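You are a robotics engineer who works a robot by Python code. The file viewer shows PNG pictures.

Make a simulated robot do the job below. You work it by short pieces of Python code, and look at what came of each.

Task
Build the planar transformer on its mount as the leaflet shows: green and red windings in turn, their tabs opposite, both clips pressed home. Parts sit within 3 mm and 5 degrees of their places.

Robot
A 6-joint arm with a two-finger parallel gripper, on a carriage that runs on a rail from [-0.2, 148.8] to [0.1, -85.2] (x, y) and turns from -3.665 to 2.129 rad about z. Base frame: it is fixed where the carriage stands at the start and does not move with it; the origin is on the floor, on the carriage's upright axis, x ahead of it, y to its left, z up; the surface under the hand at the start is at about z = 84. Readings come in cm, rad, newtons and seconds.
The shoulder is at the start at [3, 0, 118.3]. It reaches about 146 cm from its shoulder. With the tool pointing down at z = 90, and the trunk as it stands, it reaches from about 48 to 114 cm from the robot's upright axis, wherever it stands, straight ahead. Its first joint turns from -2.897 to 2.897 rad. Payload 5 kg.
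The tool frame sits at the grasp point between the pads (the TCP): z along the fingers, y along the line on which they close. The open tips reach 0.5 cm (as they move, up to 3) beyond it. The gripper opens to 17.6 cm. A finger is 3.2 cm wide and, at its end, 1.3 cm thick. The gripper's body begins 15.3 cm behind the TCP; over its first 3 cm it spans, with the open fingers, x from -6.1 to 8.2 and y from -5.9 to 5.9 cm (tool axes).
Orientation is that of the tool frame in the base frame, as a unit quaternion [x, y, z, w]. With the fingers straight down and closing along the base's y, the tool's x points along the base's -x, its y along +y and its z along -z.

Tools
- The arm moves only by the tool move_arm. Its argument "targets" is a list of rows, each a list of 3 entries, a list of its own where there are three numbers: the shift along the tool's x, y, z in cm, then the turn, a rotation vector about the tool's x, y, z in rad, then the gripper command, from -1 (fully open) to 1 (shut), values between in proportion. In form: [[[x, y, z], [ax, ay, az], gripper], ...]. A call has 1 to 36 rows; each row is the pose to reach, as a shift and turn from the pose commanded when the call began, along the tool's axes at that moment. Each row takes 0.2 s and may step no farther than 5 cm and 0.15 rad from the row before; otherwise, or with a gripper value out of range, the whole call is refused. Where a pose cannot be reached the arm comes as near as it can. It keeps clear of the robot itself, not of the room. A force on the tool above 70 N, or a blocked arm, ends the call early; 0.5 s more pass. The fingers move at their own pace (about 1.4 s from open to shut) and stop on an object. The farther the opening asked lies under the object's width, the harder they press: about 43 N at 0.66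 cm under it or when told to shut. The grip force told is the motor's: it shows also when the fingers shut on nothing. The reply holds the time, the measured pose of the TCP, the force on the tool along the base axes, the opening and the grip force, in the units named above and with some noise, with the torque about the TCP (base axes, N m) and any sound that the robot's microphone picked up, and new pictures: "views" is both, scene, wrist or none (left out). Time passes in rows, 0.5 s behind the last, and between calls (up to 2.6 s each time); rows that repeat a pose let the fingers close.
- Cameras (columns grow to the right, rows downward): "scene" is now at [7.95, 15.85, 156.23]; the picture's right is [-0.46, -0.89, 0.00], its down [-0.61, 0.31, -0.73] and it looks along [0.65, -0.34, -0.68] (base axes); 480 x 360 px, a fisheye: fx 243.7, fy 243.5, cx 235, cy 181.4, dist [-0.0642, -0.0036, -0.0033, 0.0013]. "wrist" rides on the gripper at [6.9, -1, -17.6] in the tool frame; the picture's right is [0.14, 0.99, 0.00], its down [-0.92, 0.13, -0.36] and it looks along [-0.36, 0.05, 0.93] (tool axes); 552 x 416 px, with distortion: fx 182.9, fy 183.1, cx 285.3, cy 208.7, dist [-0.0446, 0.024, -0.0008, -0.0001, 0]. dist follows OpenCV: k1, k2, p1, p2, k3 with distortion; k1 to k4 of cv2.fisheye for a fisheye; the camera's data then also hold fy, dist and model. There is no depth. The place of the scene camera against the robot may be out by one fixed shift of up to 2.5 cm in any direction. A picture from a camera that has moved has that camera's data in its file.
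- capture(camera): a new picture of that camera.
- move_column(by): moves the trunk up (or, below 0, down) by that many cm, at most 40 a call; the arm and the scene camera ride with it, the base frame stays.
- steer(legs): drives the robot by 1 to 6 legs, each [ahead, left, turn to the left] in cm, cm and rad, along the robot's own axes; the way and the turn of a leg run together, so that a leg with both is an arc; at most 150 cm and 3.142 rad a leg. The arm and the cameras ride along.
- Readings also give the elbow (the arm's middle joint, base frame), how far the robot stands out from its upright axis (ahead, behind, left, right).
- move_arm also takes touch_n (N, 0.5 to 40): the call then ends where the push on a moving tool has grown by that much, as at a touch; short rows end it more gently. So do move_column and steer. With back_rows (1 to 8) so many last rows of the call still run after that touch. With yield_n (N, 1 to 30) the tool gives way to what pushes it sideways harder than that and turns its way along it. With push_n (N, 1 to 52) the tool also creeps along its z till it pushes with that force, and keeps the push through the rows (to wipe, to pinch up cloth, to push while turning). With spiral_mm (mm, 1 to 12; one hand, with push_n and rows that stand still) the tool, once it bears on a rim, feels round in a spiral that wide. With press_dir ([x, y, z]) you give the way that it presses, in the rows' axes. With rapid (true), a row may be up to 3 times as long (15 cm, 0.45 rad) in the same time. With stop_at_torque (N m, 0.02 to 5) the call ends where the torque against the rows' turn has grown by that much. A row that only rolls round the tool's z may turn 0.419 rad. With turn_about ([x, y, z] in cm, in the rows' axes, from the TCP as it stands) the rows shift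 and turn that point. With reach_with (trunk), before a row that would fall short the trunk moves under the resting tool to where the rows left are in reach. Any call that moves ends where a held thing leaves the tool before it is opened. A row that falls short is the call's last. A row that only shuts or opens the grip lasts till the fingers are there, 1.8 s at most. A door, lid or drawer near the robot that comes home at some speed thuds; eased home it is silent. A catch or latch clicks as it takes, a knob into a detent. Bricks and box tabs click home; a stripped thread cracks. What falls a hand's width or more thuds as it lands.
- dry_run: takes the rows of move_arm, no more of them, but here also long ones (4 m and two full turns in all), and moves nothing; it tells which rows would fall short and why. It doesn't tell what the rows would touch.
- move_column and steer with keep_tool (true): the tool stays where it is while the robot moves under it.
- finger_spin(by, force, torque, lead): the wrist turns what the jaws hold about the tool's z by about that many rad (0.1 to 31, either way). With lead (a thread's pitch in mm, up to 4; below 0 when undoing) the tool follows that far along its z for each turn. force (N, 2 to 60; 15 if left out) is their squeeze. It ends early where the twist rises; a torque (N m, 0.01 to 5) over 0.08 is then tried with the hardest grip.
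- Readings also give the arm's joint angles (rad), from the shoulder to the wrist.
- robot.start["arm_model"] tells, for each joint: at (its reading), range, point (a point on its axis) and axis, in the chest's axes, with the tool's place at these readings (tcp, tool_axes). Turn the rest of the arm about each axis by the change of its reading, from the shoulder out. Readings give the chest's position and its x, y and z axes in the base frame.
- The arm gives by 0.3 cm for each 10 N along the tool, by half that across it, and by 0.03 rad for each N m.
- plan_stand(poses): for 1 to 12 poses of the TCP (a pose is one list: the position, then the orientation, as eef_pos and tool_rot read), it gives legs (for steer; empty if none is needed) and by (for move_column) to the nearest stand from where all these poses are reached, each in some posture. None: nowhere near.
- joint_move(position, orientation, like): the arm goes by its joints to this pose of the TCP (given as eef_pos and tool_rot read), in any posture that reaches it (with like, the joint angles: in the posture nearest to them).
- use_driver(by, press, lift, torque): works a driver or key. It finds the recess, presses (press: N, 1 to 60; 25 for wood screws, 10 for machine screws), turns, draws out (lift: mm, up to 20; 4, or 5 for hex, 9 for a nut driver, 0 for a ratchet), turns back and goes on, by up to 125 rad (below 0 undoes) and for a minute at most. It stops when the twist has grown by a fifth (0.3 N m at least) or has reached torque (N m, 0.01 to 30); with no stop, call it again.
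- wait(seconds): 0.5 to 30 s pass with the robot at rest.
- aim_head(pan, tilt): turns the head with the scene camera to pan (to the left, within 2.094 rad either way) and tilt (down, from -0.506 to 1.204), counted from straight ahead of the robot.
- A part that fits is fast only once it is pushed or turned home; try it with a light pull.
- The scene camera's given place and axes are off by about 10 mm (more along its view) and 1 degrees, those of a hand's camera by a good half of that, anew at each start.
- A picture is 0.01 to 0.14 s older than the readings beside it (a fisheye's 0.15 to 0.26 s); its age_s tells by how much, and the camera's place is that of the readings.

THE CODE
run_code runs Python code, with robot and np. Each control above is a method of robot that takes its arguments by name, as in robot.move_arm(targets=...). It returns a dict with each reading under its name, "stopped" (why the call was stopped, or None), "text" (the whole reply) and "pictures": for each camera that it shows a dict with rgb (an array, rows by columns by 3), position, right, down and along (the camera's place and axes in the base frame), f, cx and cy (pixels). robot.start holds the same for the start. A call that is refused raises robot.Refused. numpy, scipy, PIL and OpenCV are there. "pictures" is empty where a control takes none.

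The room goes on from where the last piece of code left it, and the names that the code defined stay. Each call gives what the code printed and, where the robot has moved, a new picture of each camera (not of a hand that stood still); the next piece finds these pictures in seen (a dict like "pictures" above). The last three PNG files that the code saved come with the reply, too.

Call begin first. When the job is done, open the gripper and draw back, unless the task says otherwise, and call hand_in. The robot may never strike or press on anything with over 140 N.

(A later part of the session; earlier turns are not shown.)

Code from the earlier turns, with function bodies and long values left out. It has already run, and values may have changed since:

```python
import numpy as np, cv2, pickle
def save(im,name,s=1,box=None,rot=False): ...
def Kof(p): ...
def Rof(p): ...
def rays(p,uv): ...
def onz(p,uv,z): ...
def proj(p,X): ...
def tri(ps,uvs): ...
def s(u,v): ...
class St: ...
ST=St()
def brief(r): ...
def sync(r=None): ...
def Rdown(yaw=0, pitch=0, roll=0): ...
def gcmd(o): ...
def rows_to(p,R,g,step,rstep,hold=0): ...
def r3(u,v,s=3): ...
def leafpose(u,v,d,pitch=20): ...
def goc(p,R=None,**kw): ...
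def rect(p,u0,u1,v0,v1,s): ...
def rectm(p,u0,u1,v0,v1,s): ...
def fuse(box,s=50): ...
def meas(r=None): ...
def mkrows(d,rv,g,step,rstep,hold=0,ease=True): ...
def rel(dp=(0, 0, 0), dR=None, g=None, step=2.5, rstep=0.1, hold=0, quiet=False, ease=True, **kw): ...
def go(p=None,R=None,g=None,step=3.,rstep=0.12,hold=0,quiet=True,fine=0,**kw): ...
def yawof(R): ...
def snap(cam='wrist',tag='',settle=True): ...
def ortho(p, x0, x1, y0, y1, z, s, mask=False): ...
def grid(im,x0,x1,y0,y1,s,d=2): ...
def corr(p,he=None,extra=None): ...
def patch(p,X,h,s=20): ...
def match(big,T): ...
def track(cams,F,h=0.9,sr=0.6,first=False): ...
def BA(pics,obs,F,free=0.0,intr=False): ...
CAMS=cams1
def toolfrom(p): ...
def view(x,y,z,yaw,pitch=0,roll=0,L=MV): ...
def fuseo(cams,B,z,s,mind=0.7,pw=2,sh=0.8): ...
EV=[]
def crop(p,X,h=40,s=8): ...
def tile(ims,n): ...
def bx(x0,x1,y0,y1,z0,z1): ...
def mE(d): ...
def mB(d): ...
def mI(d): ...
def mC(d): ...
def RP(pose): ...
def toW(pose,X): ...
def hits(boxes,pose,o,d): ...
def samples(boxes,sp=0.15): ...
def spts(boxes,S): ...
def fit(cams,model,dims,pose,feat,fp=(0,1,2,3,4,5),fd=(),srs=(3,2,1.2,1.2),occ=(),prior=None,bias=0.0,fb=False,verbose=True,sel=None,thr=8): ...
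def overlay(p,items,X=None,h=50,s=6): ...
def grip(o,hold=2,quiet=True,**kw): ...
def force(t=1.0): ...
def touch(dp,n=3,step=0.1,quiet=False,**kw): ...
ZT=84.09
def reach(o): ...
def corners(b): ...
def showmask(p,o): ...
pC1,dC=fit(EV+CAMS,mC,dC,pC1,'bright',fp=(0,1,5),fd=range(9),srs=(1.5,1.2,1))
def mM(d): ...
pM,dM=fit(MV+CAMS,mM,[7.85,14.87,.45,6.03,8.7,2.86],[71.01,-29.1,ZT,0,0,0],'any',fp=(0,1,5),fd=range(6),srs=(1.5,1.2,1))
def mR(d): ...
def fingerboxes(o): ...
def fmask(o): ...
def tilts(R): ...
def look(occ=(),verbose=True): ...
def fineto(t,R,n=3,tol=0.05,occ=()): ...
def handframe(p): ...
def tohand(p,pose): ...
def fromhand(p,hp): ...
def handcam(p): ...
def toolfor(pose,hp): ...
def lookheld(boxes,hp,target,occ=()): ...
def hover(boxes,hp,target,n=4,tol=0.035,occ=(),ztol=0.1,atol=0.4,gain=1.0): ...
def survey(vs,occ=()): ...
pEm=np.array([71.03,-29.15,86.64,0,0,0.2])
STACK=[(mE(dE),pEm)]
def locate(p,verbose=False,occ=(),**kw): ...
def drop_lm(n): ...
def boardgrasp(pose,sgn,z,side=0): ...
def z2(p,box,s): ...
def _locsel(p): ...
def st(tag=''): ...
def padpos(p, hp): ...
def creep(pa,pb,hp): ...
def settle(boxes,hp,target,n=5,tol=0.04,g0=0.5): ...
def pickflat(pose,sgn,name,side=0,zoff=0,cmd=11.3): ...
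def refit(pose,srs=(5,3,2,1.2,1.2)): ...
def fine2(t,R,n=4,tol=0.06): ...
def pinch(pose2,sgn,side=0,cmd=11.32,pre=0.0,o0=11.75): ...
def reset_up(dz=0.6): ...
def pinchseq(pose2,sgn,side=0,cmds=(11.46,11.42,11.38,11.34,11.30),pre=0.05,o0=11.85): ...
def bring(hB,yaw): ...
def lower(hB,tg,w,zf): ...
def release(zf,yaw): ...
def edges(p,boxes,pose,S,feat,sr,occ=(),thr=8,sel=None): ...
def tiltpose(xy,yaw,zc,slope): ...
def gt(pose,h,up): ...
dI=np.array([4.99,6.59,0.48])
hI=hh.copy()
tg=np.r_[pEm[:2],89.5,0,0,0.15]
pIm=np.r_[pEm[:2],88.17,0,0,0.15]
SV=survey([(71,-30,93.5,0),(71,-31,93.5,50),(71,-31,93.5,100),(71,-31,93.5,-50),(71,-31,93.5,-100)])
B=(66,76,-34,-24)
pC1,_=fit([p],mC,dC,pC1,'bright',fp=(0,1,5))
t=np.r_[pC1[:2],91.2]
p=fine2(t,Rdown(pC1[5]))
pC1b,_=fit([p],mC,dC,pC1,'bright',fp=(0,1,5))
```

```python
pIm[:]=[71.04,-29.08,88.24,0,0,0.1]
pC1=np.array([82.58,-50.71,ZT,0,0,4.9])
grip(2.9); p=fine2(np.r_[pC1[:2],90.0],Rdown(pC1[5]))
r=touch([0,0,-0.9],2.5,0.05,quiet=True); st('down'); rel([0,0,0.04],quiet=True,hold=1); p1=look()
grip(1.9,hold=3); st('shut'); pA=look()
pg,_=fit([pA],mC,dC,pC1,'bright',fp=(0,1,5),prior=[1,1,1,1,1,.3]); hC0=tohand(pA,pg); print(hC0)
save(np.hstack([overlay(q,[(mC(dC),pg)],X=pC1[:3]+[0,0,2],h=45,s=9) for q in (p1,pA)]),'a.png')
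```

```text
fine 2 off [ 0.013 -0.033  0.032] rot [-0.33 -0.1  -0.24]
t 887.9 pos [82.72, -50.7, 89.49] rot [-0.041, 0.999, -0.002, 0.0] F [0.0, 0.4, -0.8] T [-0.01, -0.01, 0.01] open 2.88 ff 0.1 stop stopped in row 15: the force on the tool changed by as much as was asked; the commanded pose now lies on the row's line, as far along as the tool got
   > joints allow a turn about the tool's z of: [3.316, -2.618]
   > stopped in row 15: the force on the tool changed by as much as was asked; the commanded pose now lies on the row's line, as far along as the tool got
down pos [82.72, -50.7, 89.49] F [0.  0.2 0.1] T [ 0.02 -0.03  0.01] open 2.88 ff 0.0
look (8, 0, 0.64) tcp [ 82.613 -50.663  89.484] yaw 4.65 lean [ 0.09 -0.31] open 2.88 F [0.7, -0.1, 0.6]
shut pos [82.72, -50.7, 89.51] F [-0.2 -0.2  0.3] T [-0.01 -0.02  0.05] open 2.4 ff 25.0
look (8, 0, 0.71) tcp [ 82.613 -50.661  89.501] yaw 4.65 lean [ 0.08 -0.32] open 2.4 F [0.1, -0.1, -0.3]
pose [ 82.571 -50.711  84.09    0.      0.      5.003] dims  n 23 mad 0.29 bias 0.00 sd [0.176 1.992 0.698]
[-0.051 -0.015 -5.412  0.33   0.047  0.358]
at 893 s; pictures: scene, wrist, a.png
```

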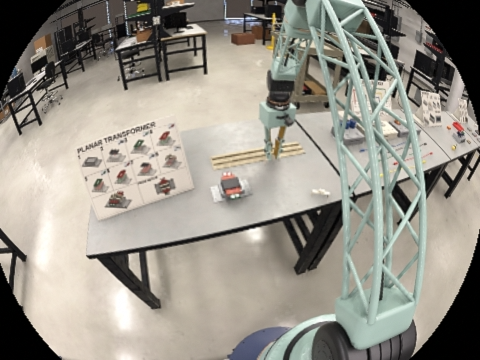

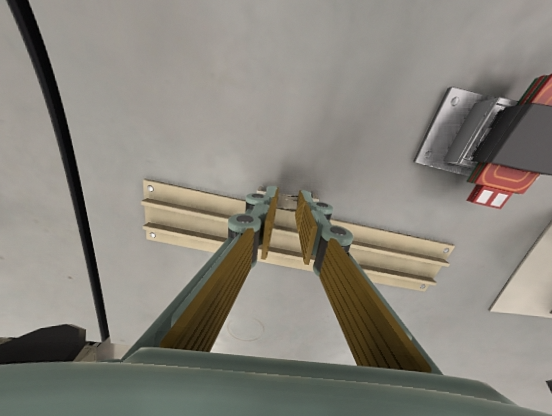

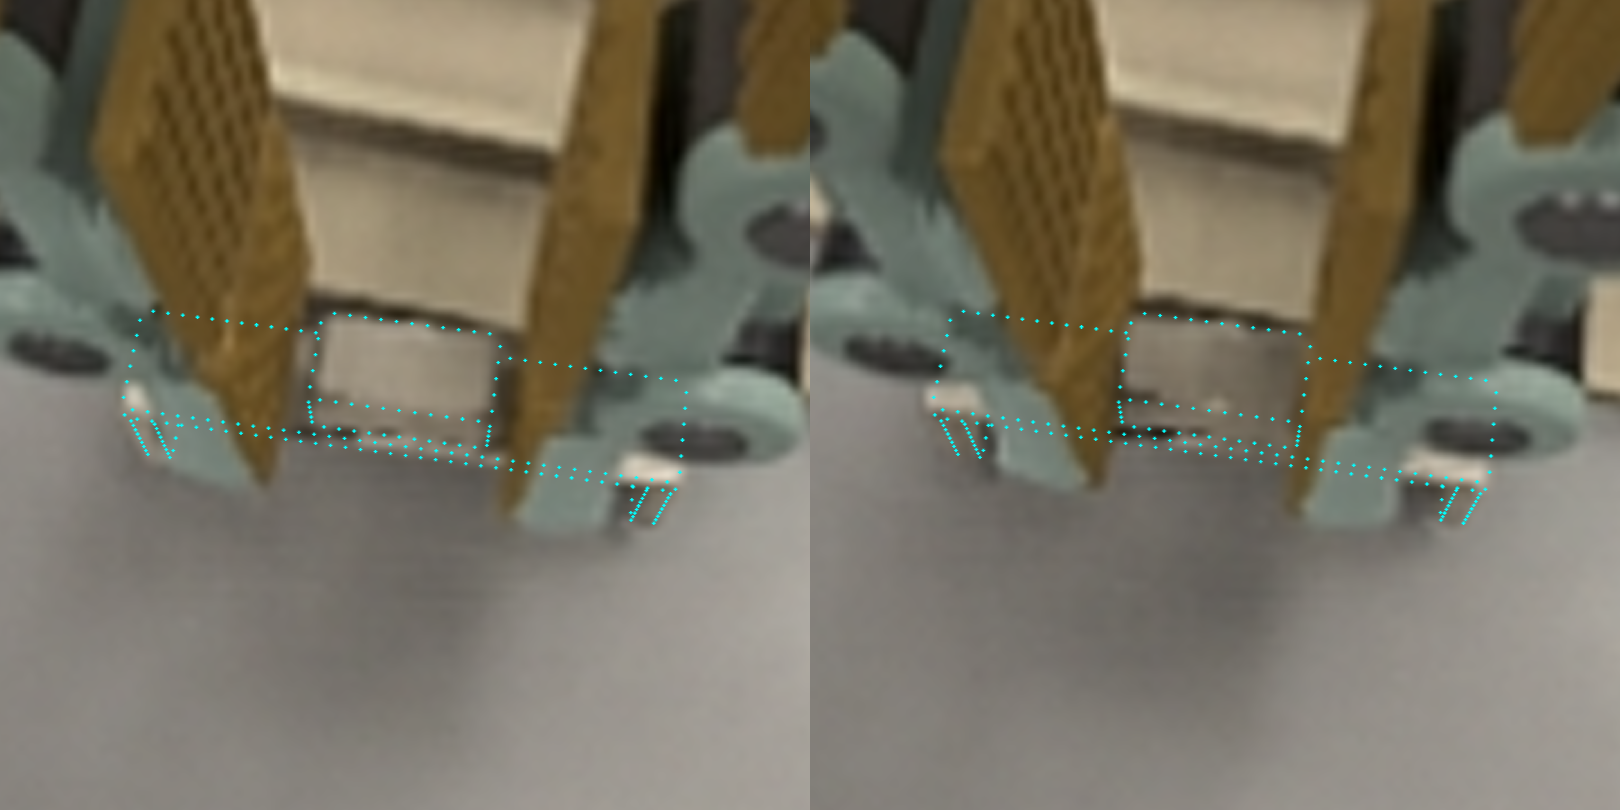

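```python
hC=np.array([-0.05,0.025,-5.41,0,0.05,0.0])
rel([0,0,1.2],step=0.3,quiet=True); rel([0,0,5],step=1.2)
tg=np.r_[72.41,-29.085,90.0,0,0,0.1]; go(*toolfor(tg,hC),step=2)
tg[2]=89.05; p,w,e=settle(mC(dC),hC,tg,n=4)
save(overlay(p,[(mC(dC),w),(mI(dI),pIm),(mM(dM),pM)],X=w[:3]+[0,0,1.5],h=50,s=10),'a.png'); save(crop(p,w[:3]+[0,0,1.5],50,10),'b.png')
```

```text
t 896.0 pos [82.76, -50.64, 95.62] rot [-0.041, 0.999, -0.003, -0.002] F [-0.1, -0.8, -0.3] T [-0.02, -0.01, -0.02] open 2.4 ff 24.7 stop None
   > joints allow a turn about the tool's z of: [3.316, -2.618]
held (6, 97, 0.4) z 90.160 err [-0.091 -0.01   1.11   0.558  0.129  0.072] F [0.2, -0.3, -0.9] T [0.01, -0.02, 0.03] open 2.4
held (4, 96, 0.42) z 89.080 err [-0.023 -0.076  0.03  -0.048 -0.157  0.096] F [1.4, -0.5, -0.9] T [0.01, 0.0, -0.02] open 2.4
held (5, 96, 0.45) z 89.090 err [-0.032 -0.075  0.04  -0.046 -0.183  0.107] F [-0.7, 0.3, -0.4] T [0.01, 0.01, -0.03] open 2.4
held (4, 96, 0.37) z 88.973 err [ 0.005  0.071 -0.077 -0.048 -0.193  0.091] F [-0.1, 0.1, 0.3] T [0.04, 0.01, 0.01] open 2.4
held (4, 99, 0.39) z 88.975 err [ 0.051  0.012 -0.075 -0.077 -0.185  0.091] F [-0.4, -0.8, 0.0] T [0.0, -0.03, 0.04] open 2.4
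at 905 s; pictures: scene, wrist, a.png, b.png
```

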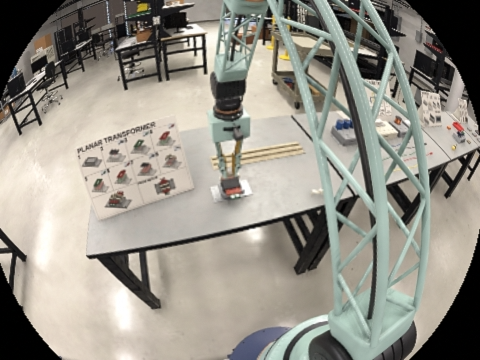

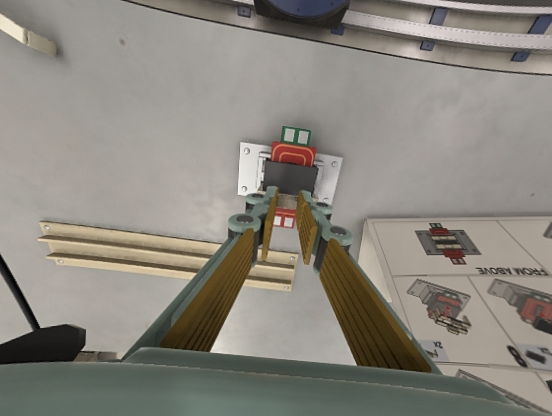

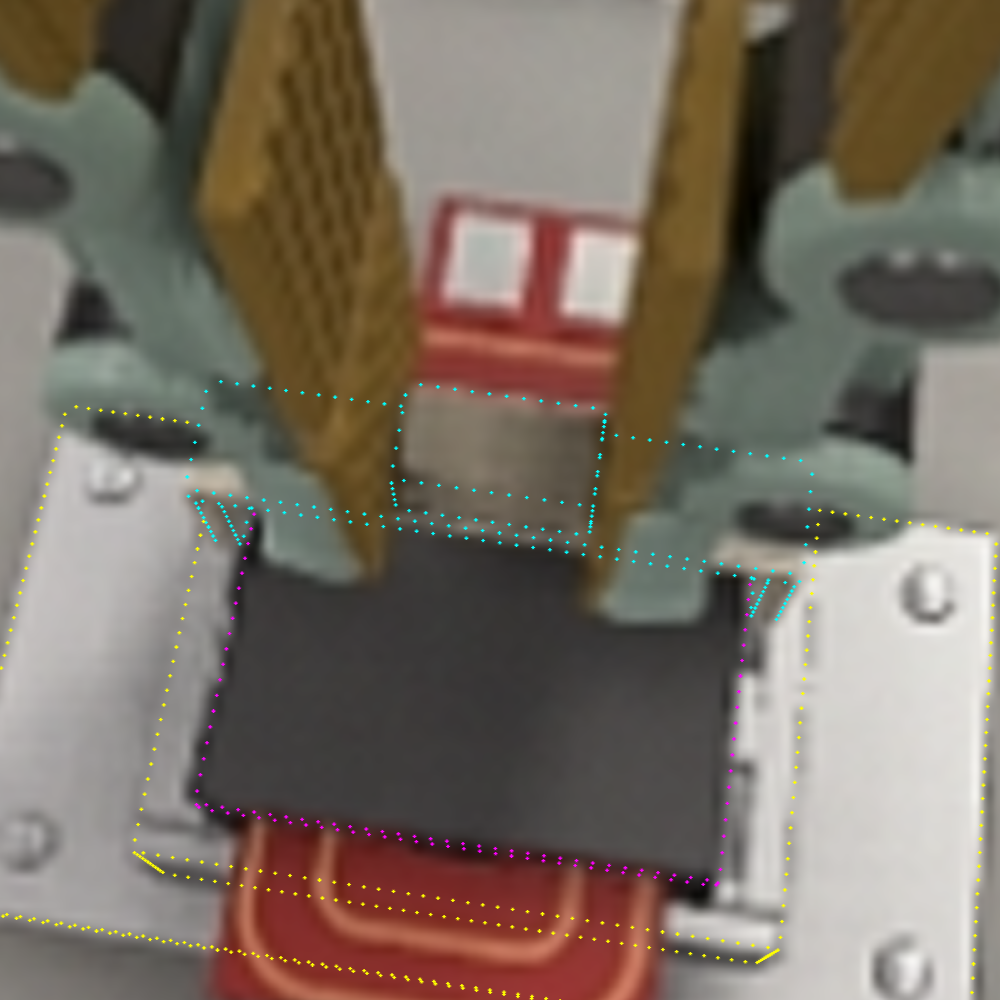

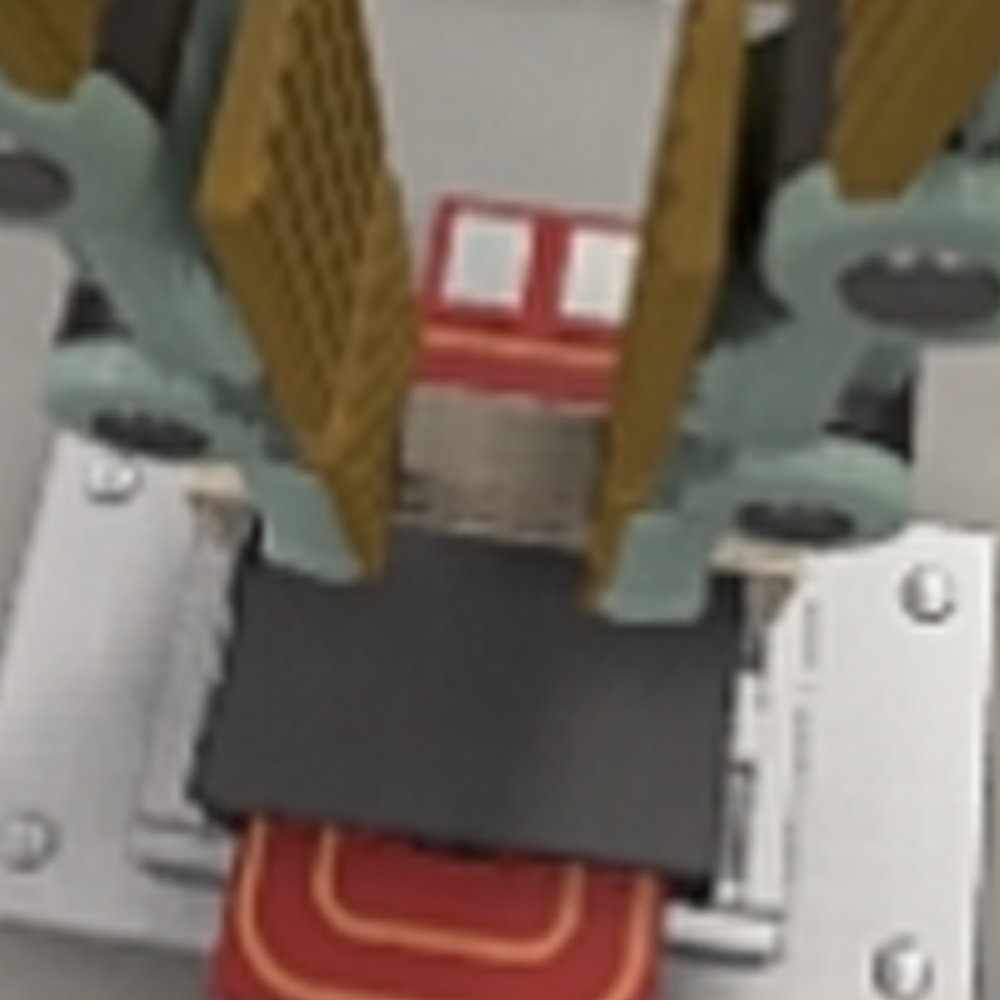

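```python
for zt in (88.35,87.4,86.5):
    r=touch([-e[0]*.4,-e[1]*.4,zt-w[2]],2.5,0.06,quiet=True); p,w,e=lookheld(mC(dC),hC,tg)
    if r['stopped']: break
save(crop(p,w[:3]+[0,0,1.5],50,10),'b.png')
```

```text
held (6, 96, 0.44) z 88.401 err [ 0.025  0.027 -0.649 -0.102 -0.166  0.107] F [0.5, 0.1, -0.4] T [0.03, -0.04, 0.02] open 2.4
held (5, 95, 0.42) z 87.446 err [-0.002 -0.041 -1.604 -0.031 -0.221  0.09 ] F [0.5, 0.5, -0.7] T [0.0, 0.02, -0.03] open 2.4
t 915.9 pos [72.6, -29.03, 92.09] rot [-0.003, 1.0, -0.002, 0.001] F [1.0, 1.0, -0.7] T [-0.11, 0.01, 0.01] open 2.4 ff 24.6 stop stopped in row 15: the force on the tool changed by as much as was asked; the commanded pose now lies on the row's line, as far along as the tool got
   > joints allow a turn about the tool's z of: [2.967, -2.967]
   > heard: snap
   > stopped in row 15: the force on the tool changed by as much as was asked; the commanded pose now lies on the row's line, as far along as the tool got
held (5, 94, 0.43) z 86.695 err [ 0.021 -0.002 -2.355 -0.235 -0.127  0.137] F [0.8, 3.4, 1.0] T [-0.08, -0.02, 0.02] open 2.4
at 916 s; pictures: scene, wrist, b.png
```

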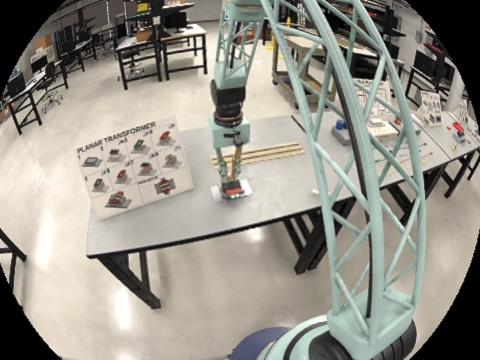

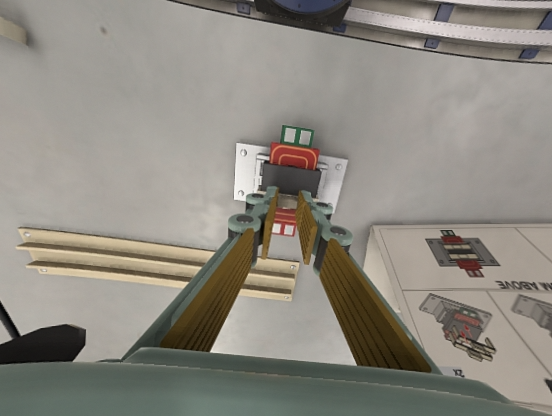

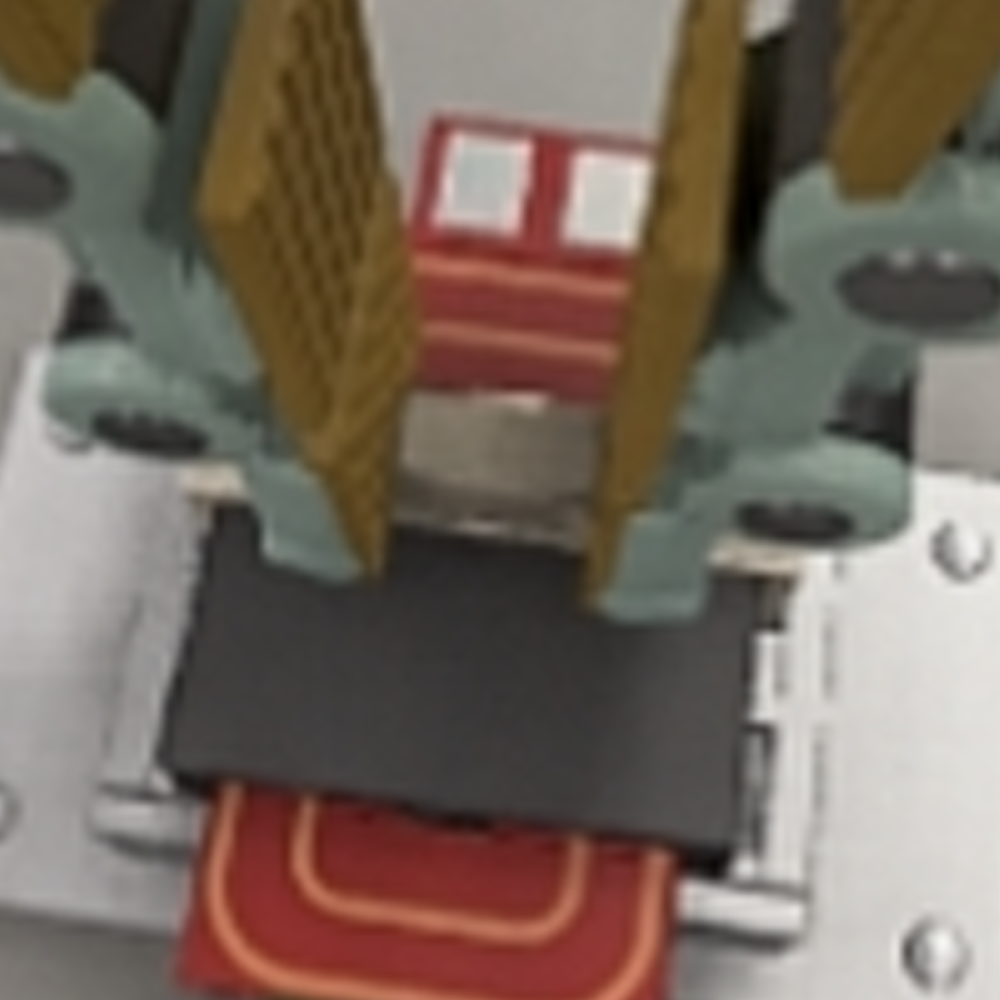

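```python
def pressandpull():
    st('start')
    r=rel([0,0,-0.5],step=0.06,ease=False); st('pressed'); p,w,e=lookheld(mC(dC),hC,tg)
    r=rel([0,0,0.5],step=0.08,ease=False,quiet=True); st('eased'); p0,w,e=lookheld(mC(dC),hC,tg)
    for k in range(3):
        r=rel([0,0,0.08],quiet=True,hold=1); st('pull'); p,w,e=lookheld(mC(dC),hC,tg)
        if 'heard' in r['text']: print(r['text'])
        if ST.last['wrist_force'][2]<-4 : break
    rel([0,0,-0.08*(k+1)],step=0.08,ease=False,quiet=True); st('back'); p2,w,e=lookheld(mC(dC),hC,tg)
    save(np.hstack([crop(q,w[:3]+[0,0,1.5],45,8) for q in (p0,p)]),'b.png')
pressandpull()
```

```text
start pos [72.59, -29.04, 92.09] F [ 0.8  4.1 -0.5] T [-0.06 -0.02  0.  ] open 2.4 ff 24.1
t 919.2 pos [72.59, -29.03, 92.09] rot [-0.003, 1.0, -0.001, 0.002] F [-0.7, -0.4, 11.2] T [-0.13, 0.05, -0.01] open 2.4 ff 25.1 stop None
   > joints allow a turn about the tool's z of: [2.967, -2.967]
pressed pos [72.59, -29.03, 92.09] F [-0.6  0.2  9.9] T [-0.06  0.09  0.03] open 2.4 ff 24.3
held (5, 94, 0.44) z 86.693 err [ 0.021  0.002 -2.357 -0.21  -0.15   0.134] F [-0.8, -0.3, 10.0] T [-0.07, 0.0, 0.02] open 2.4
eased pos [72.59, -29.03, 92.09] F [-0.8  0.1 -3.4] T [-0.04  0.    0.04] open 2.4 ff 24.8
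held (5, 93, 0.42) z 86.694 err [ 0.02   0.002 -2.356 -0.181 -0.117  0.128] F [0.0, -0.4, -3.3] T [-0.03, 0.02, 0.04] open 2.4
pull pos [72.6, -29.03, 92.09] F [-0.8 -0.6 -5.8] T [-0.07  0.02  0.04] open 2.4 ff 25.0
held (5, 94, 0.42) z 86.696 err [ 0.02   0.005 -2.354 -0.167 -0.093  0.132] F [-0.5, -0.9, -6.1] T [-0.06, 0.0, 0.03] open 2.4
back pos [72.6, -29.03, 92.09] F [-0.9 -0.5 -2.9] T [-0.05  0.01  0.01] open 2.4 ff 25.1
held (5, 94, 0.41) z 86.697 err [ 0.019  0.004 -2.353 -0.162 -0.103  0.131] F [0.7, 0.1, -3.5] T [-0.04, -0.06, 0.0] open 2.4
at 928 s; pictures: scene, wrist, b.png
```

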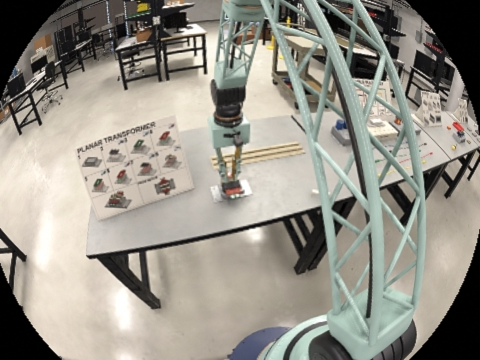

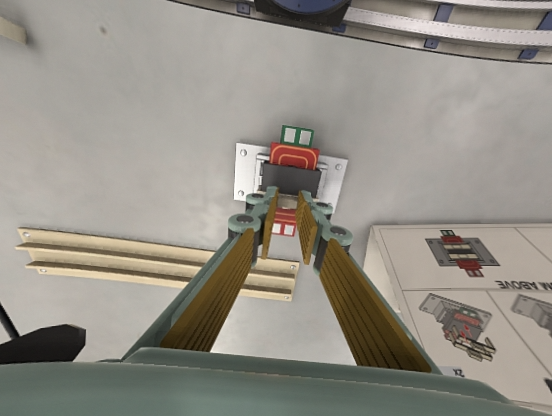

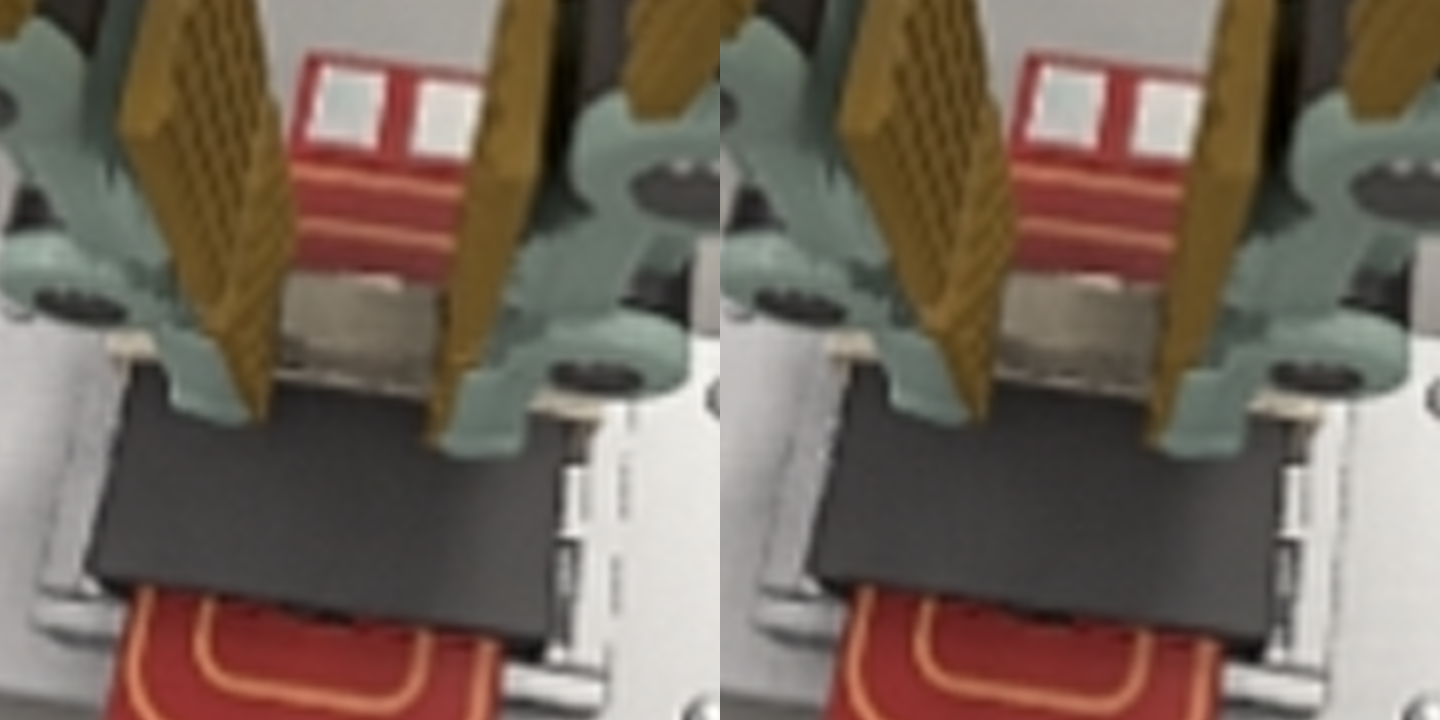

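```python
rel([0,0,-0.1],quiet=True,hold=1); st(); grip(3.6); rel([0,0,3.5],step=0.7,quiet=True); grip(12)
pK1=np.array([72.43,-29.085,86.69,0,0,0.15]); STACK.append((mC(dC),pK1))
p=look(); save(overlay(p,[(mC(dC),pK1)],X=[71,-29,88.5],h=50,s=9),'a.png')
go([68,-45,96],Rdown(-10))
CV=survey([(61,-61,93.5,-27),(62,-61,93.5,25),(61,-61,93.5,-80),(61,-62,93.5,-125)])
go([61,-61,94],Rdown(-70)); CV+=survey([(59.2,-61.7,93,-27)])
pC2,_=fit(CV+[q for q in CAMS+EV],mC,dC,[59.0,-61.7,ZT,0,0,-27.4],'bright',fp=(0,1,5),srs=(6,4,2,1.2))
pC2,_=fit(CV,mC,dC,pC2,'bright',fp=(0,1,5),srs=(2,1.2))
save(tile([overlay(q,[(mC(dC),pC2)],X=pC2[:3]+[0,0,1.5],h=42) for q in CV],3),'b.png')
```

```text
pos [72.59, -29.03, 92.09] F [-0.4 -0.6 -0.5] T [-0.04  0.02  0.01] open 2.4 ff 24.0
look (10, 123, 0.46) tcp [ 72.524 -29.171  95.625] yaw 0.25 lean [ 0.26 -0.09] open 12.0 F [-0.3, -0.4, 0.4]
[(5, 0, 1.08), (0, 0, 0.0), (2, 0, 0.67), (4, 0, 0.46)]
[(3, 0, 0.95)]
pose [ 58.746 -62.087  84.09    0.      0.    -26.055] dims  n 3742 mad 0.31 bias 0.00 sd [0.003 0.004 0.053]
pose [ 58.799 -62.058  84.09    0.      0.    -25.885] dims  n 667 mad 0.46 bias 0.00 sd [0.007 0.008 0.167]
at 954 s; pictures: scene, wrist, a.png, b.png
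```

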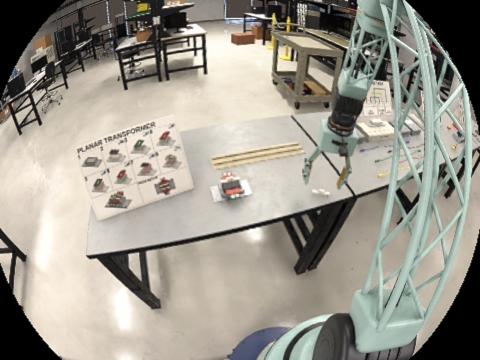

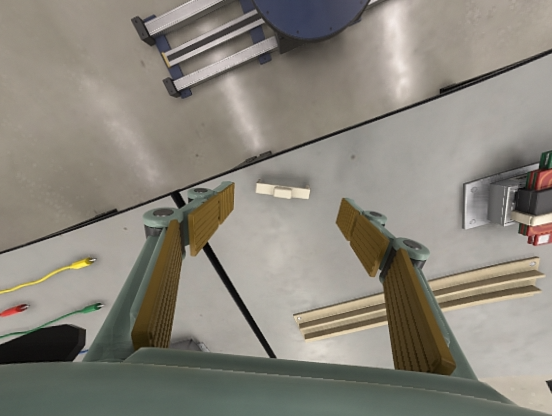

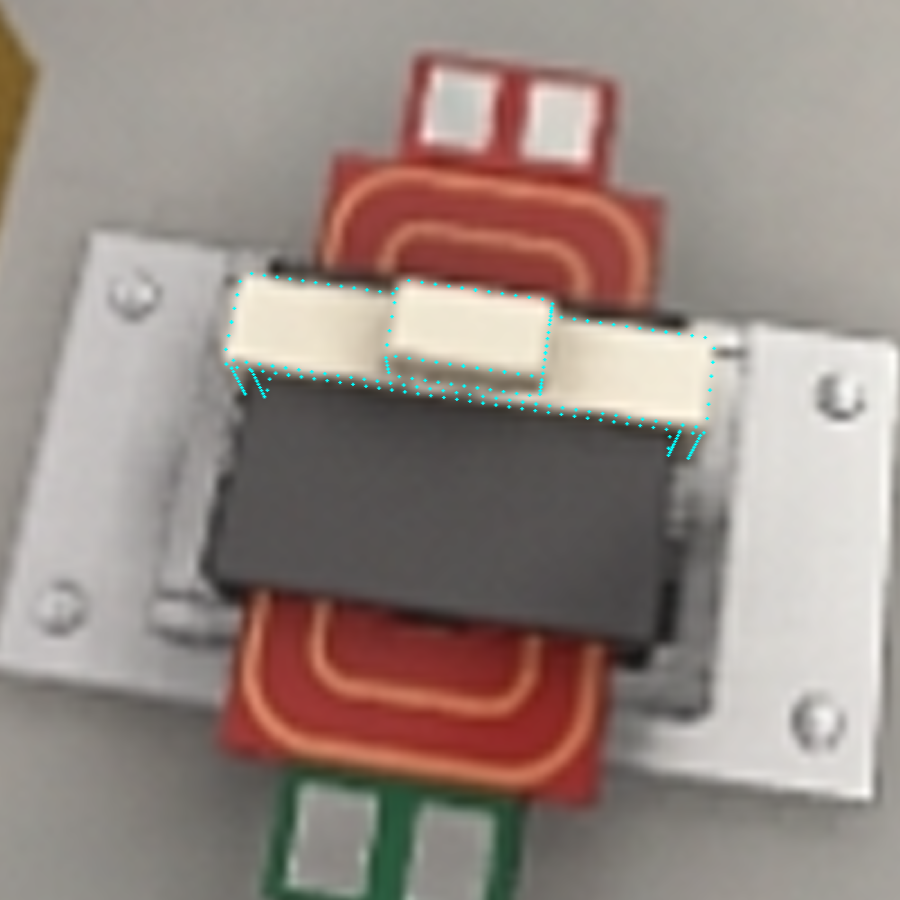

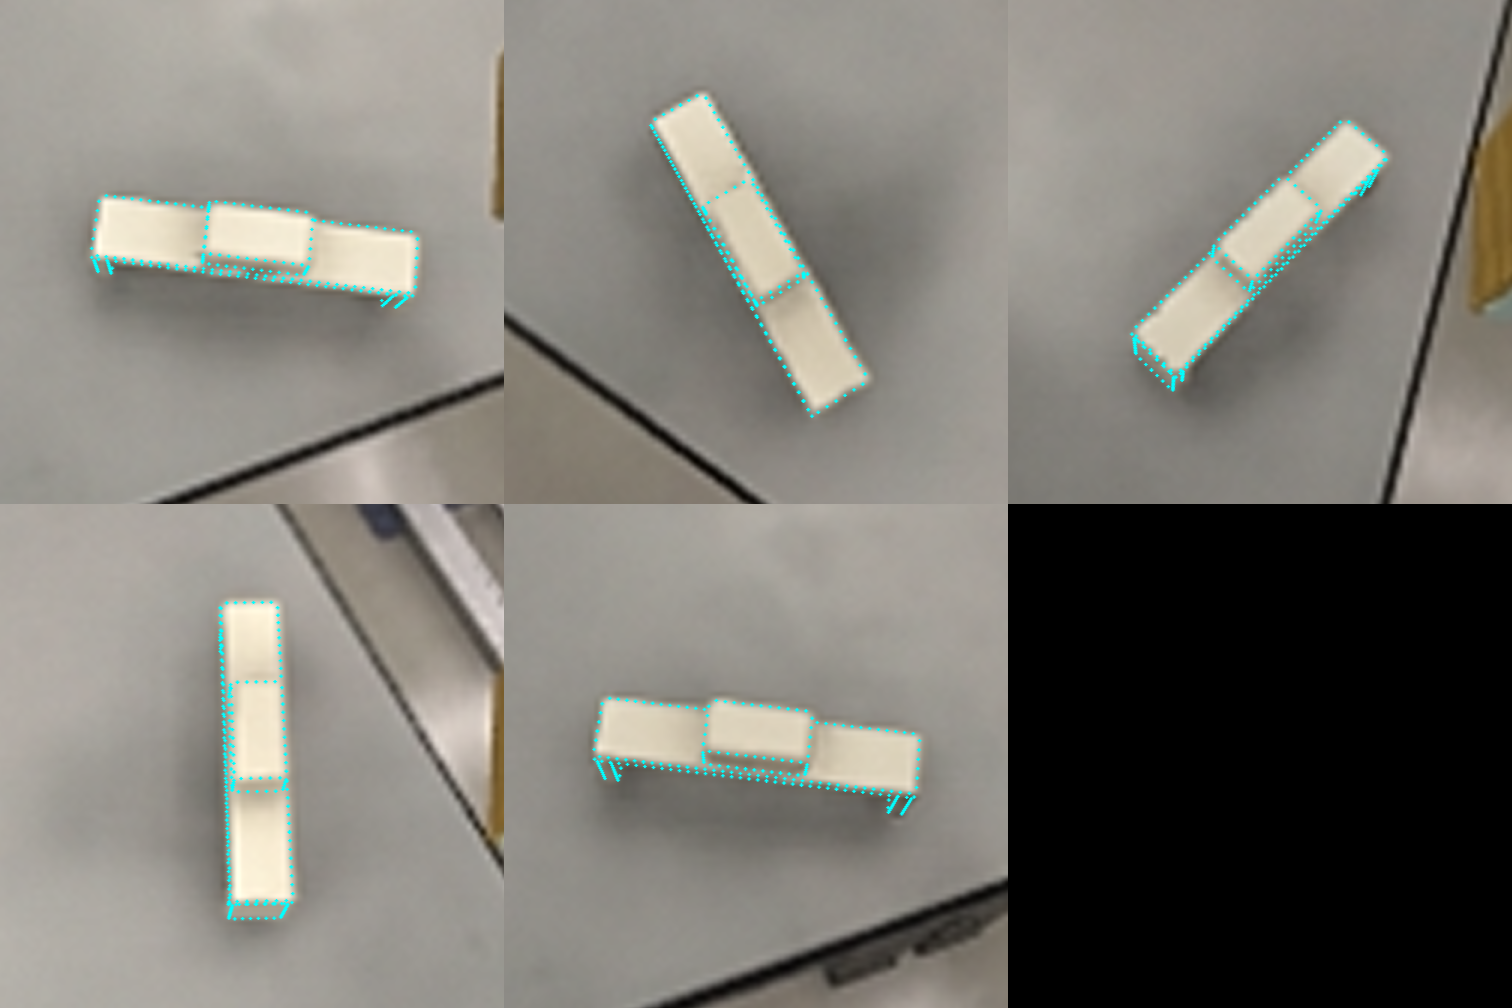

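```python
pC2=np.array([58.78,-62.07,ZT,0,0,-26.0]); pH1=pA
grip(9); p=fine2(np.r_[pC2[:2],90.2],Rdown(pC2[5]),n=2)
pC2,_=fit([p],mC,dC,pC2,'bright',fp=(0,1,5),srs=(2,1.2),prior=[1,1,1,1,1,.3]); print(tohand(p,pC2))
grip(2.95); p=fine2(np.r_[pC2[:2],90.0],Rdown(pC2[5]))
r=touch([0,0,-0.9],2.5,0.05,quiet=True); st('down'); rel([0,0,0.04],quiet=True,hold=1); p1=look()
grip(1.9,hold=3); st('shut'); pA=look(); hC0=tohand(pA,pC2); print(hC0)
save(np.hstack([overlay(q,[(mC(dC),pC2)],X=pC2[:3]+[0,0,2],h=45,s=9) for q in (p1,pA)]),'a.png')
```

```text
fine 2 off [-0.032  0.013 -0.074] rot [0.12 0.22 0.27]
pose [ 58.8   -62.034  84.09    0.      0.    -25.868] dims  n 133 mad 0.34 bias 0.00 sd [0.015 0.022 0.333]
[ 0.064  0.043 -6.036 -0.013 -0.252 -0.139]
fine 2 off [ 0.045 -0.053  0.062] rot [-0.02  0.02 -0.2 ]
t 965.0 pos [58.78, -62.07, 89.39] rot [0.225, 0.974, -0.001, -0.001] F [-0.5, -0.3, 1.9] T [0.03, 0.05, 0.0] open 2.93 ff 0.1 stop stopped in row 12: the force on the tool changed by as much as was asked; the commanded pose now lies on the row's line, as far along as the tool got
   > joints allow a turn about the tool's z of: [2.967, -2.967]
   > stopped in row 12: the force on the tool changed by as much as was asked; the commanded pose now lies on the row's line, as far along as the tool got
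down pos [58.78, -62.07, 89.39] F [-0.5  0.6  1.7] T [ 0.03  0.   -0.04] open 2.93 ff 0.1
look (3, 0, 0.48) tcp [ 58.858 -62.078  89.471] yaw -26.02 lean [0.   0.11] open 2.97 F [-1.0, -0.6, 0.6]
shut pos [58.78, -62.09, 89.41] F [ 0.7  0.2 -0.7] T [ 0.   -0.01 -0.01] open 2.4 ff 27.9
look (2, 0, 0.45) tcp [ 58.846 -62.105  89.507] yaw -26.08 lean [-0.01  0.01] open 2.4 F [-0.1, 0.2, -0.2]
[-0.071  0.044 -5.417 -0.003 -0.013  0.213]
at 970 s; pictures: scene, wrist, a.png
```

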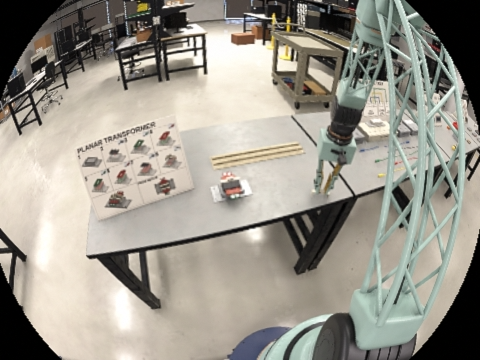

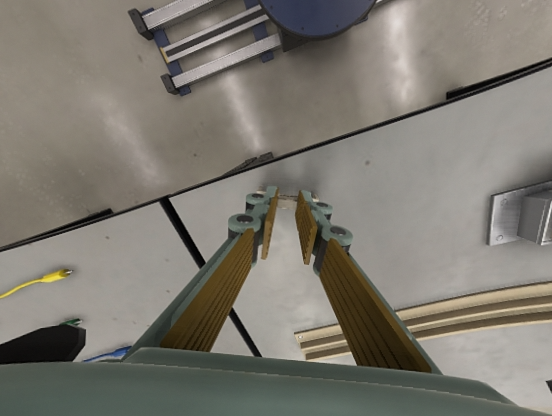

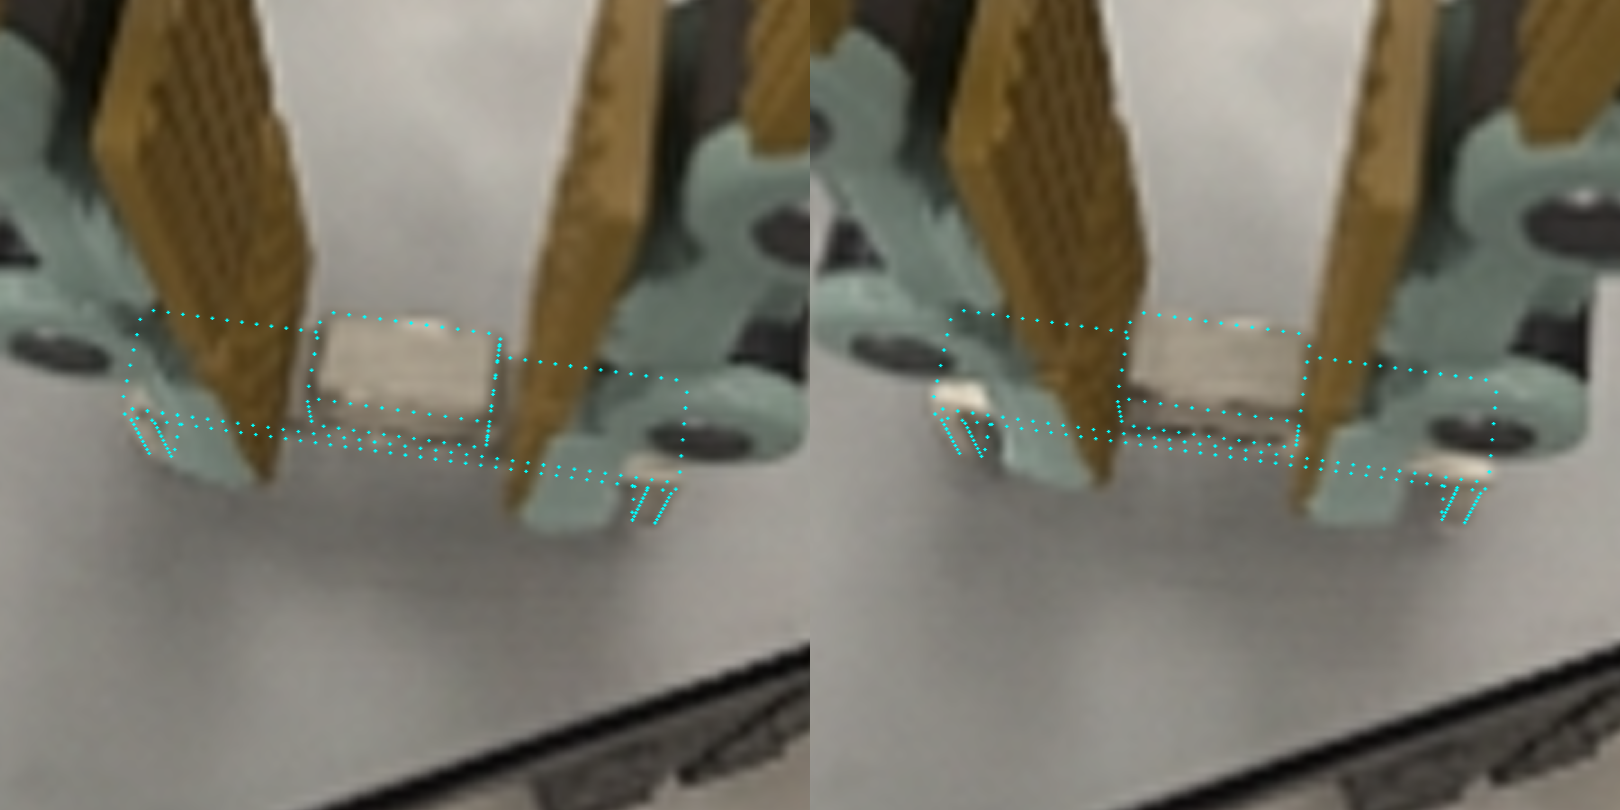

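```python
import inspect
print(st() if callable(st) else st)
print(dC)
```

```text
 pos [58.78, -62.09, 89.41] F [ 0.   0.  -0.1] T [-0.02  0.01  0.02] open 2.4 ff 27.1
None
[1.391 7.283 2.461 0.4   0.322 1.158 2.271 1.1   1.259]
at 971 s; pictures: scene, wrist
```

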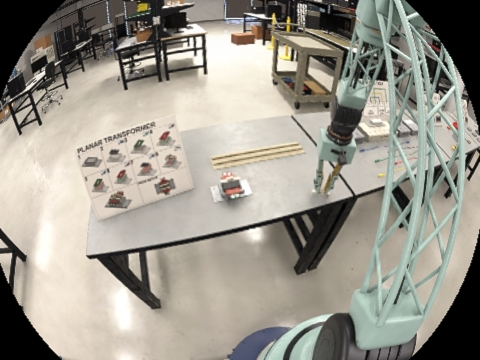

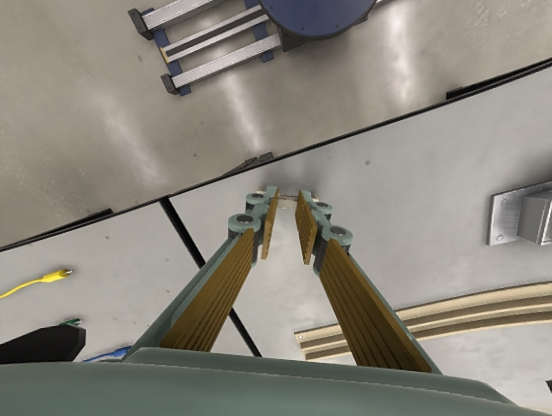

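```python
hC=np.array([-0.055,0.025,-5.41,0,0,0.0])
rel([0,0,1.2],step=0.3,quiet=True); st('lift1'); rel([0,0,6.2],step=1.2)
tg=np.r_[69.61,-29.085,91.2,0,0,0.1]; go(*toolfor(tg,hC),step=2); st('over')
p,w,e=lookheld(mC(dC),hC,tg)
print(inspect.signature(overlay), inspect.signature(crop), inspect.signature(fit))
save(crop(p,w[:3]+[0,0,1.5],60,6),'a.png')
```

```text
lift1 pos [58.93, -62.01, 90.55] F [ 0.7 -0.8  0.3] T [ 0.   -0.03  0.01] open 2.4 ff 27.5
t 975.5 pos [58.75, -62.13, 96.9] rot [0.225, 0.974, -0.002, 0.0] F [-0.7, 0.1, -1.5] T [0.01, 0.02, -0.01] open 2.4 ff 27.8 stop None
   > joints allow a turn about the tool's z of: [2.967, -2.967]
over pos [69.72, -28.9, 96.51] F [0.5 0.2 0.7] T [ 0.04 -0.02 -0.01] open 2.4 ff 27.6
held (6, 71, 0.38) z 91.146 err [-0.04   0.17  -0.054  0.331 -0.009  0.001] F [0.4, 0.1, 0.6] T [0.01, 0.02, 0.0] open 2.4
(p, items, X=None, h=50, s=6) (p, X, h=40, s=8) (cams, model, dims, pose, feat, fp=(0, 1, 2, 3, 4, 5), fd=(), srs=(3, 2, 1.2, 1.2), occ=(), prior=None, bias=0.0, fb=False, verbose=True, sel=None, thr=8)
at 981 s; pictures: scene, wrist, a.png
```

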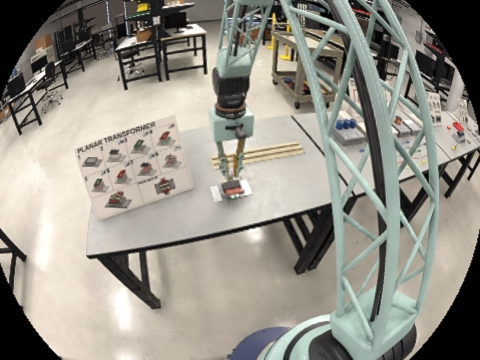

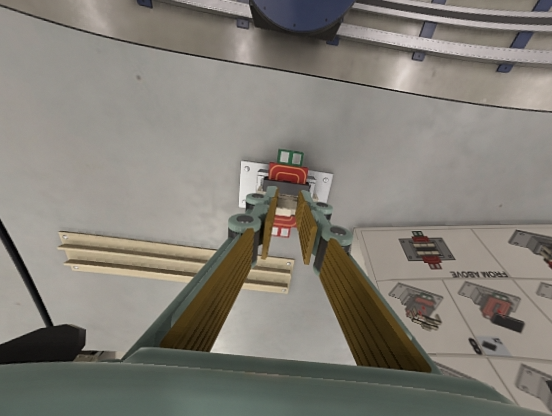

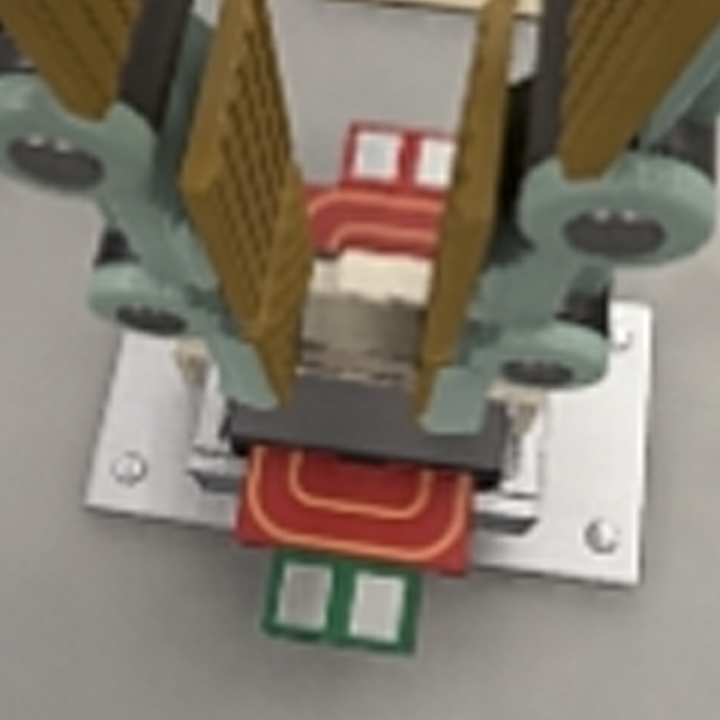

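```python
tg[2]=90.0; p,w,e=settle(mC(dC),hC,tg,n=2)
tg[2]=89.05; p,w,e=settle(mC(dC),hC,tg,n=4)
X=w[:3]+[0,0,1.0]
save(np.hstack([crop(p,X,45,8),overlay(p,[(mC(dC),w)],X,45,8)]),'a.png')
```

```text
held (7, 71, 0.46) z 91.156 err [-0.041  0.172  1.156  0.344 -0.02   0.004] F [0.0, 0.5, 0.0] T [-0.01, 0.02, -0.01] open 2.4
held (7, 74, 0.51) z 90.068 err [ 0.033 -0.037  0.068 -0.23  -0.363  0.033] F [-0.2, 0.5, 0.7] T [-0.04, -0.03, 0.0] open 2.4
held (7, 74, 0.49) z 90.071 err [ 0.038 -0.036  1.021 -0.225 -0.361  0.034] F [0.8, 0.7, -0.1] T [0.01, 0.02, 0.0] open 2.4
held (6, 75, 0.47) z 89.141 err [ 0.043 -0.098  0.091 -0.06   0.249  0.056] F [0.1, 1.2, 0.1] T [0.02, -0.01, 0.03] open 2.4
held (6, 72, 0.5) z 89.021 err [-0.057 -0.074 -0.029 -0.053  0.233  0.037] F [0.0, 0.8, -0.2] T [0.03, -0.03, -0.04] open 2.4
held (6, 72, 0.5) z 89.023 err [-0.06  -0.073 -0.027 -0.053  0.231  0.045] F [0.0, -0.8, 0.9] T [0.0, 0.02, -0.02] open 2.4
held (6, 73, 0.52) z 89.018 err [-0.03   0.025 -0.032 -0.062  0.221  0.033] F [0.6, 0.8, -0.6] T [-0.02, 0.05, -0.02] open 2.4
at 989 s; pictures: scene, wrist, a.png
```

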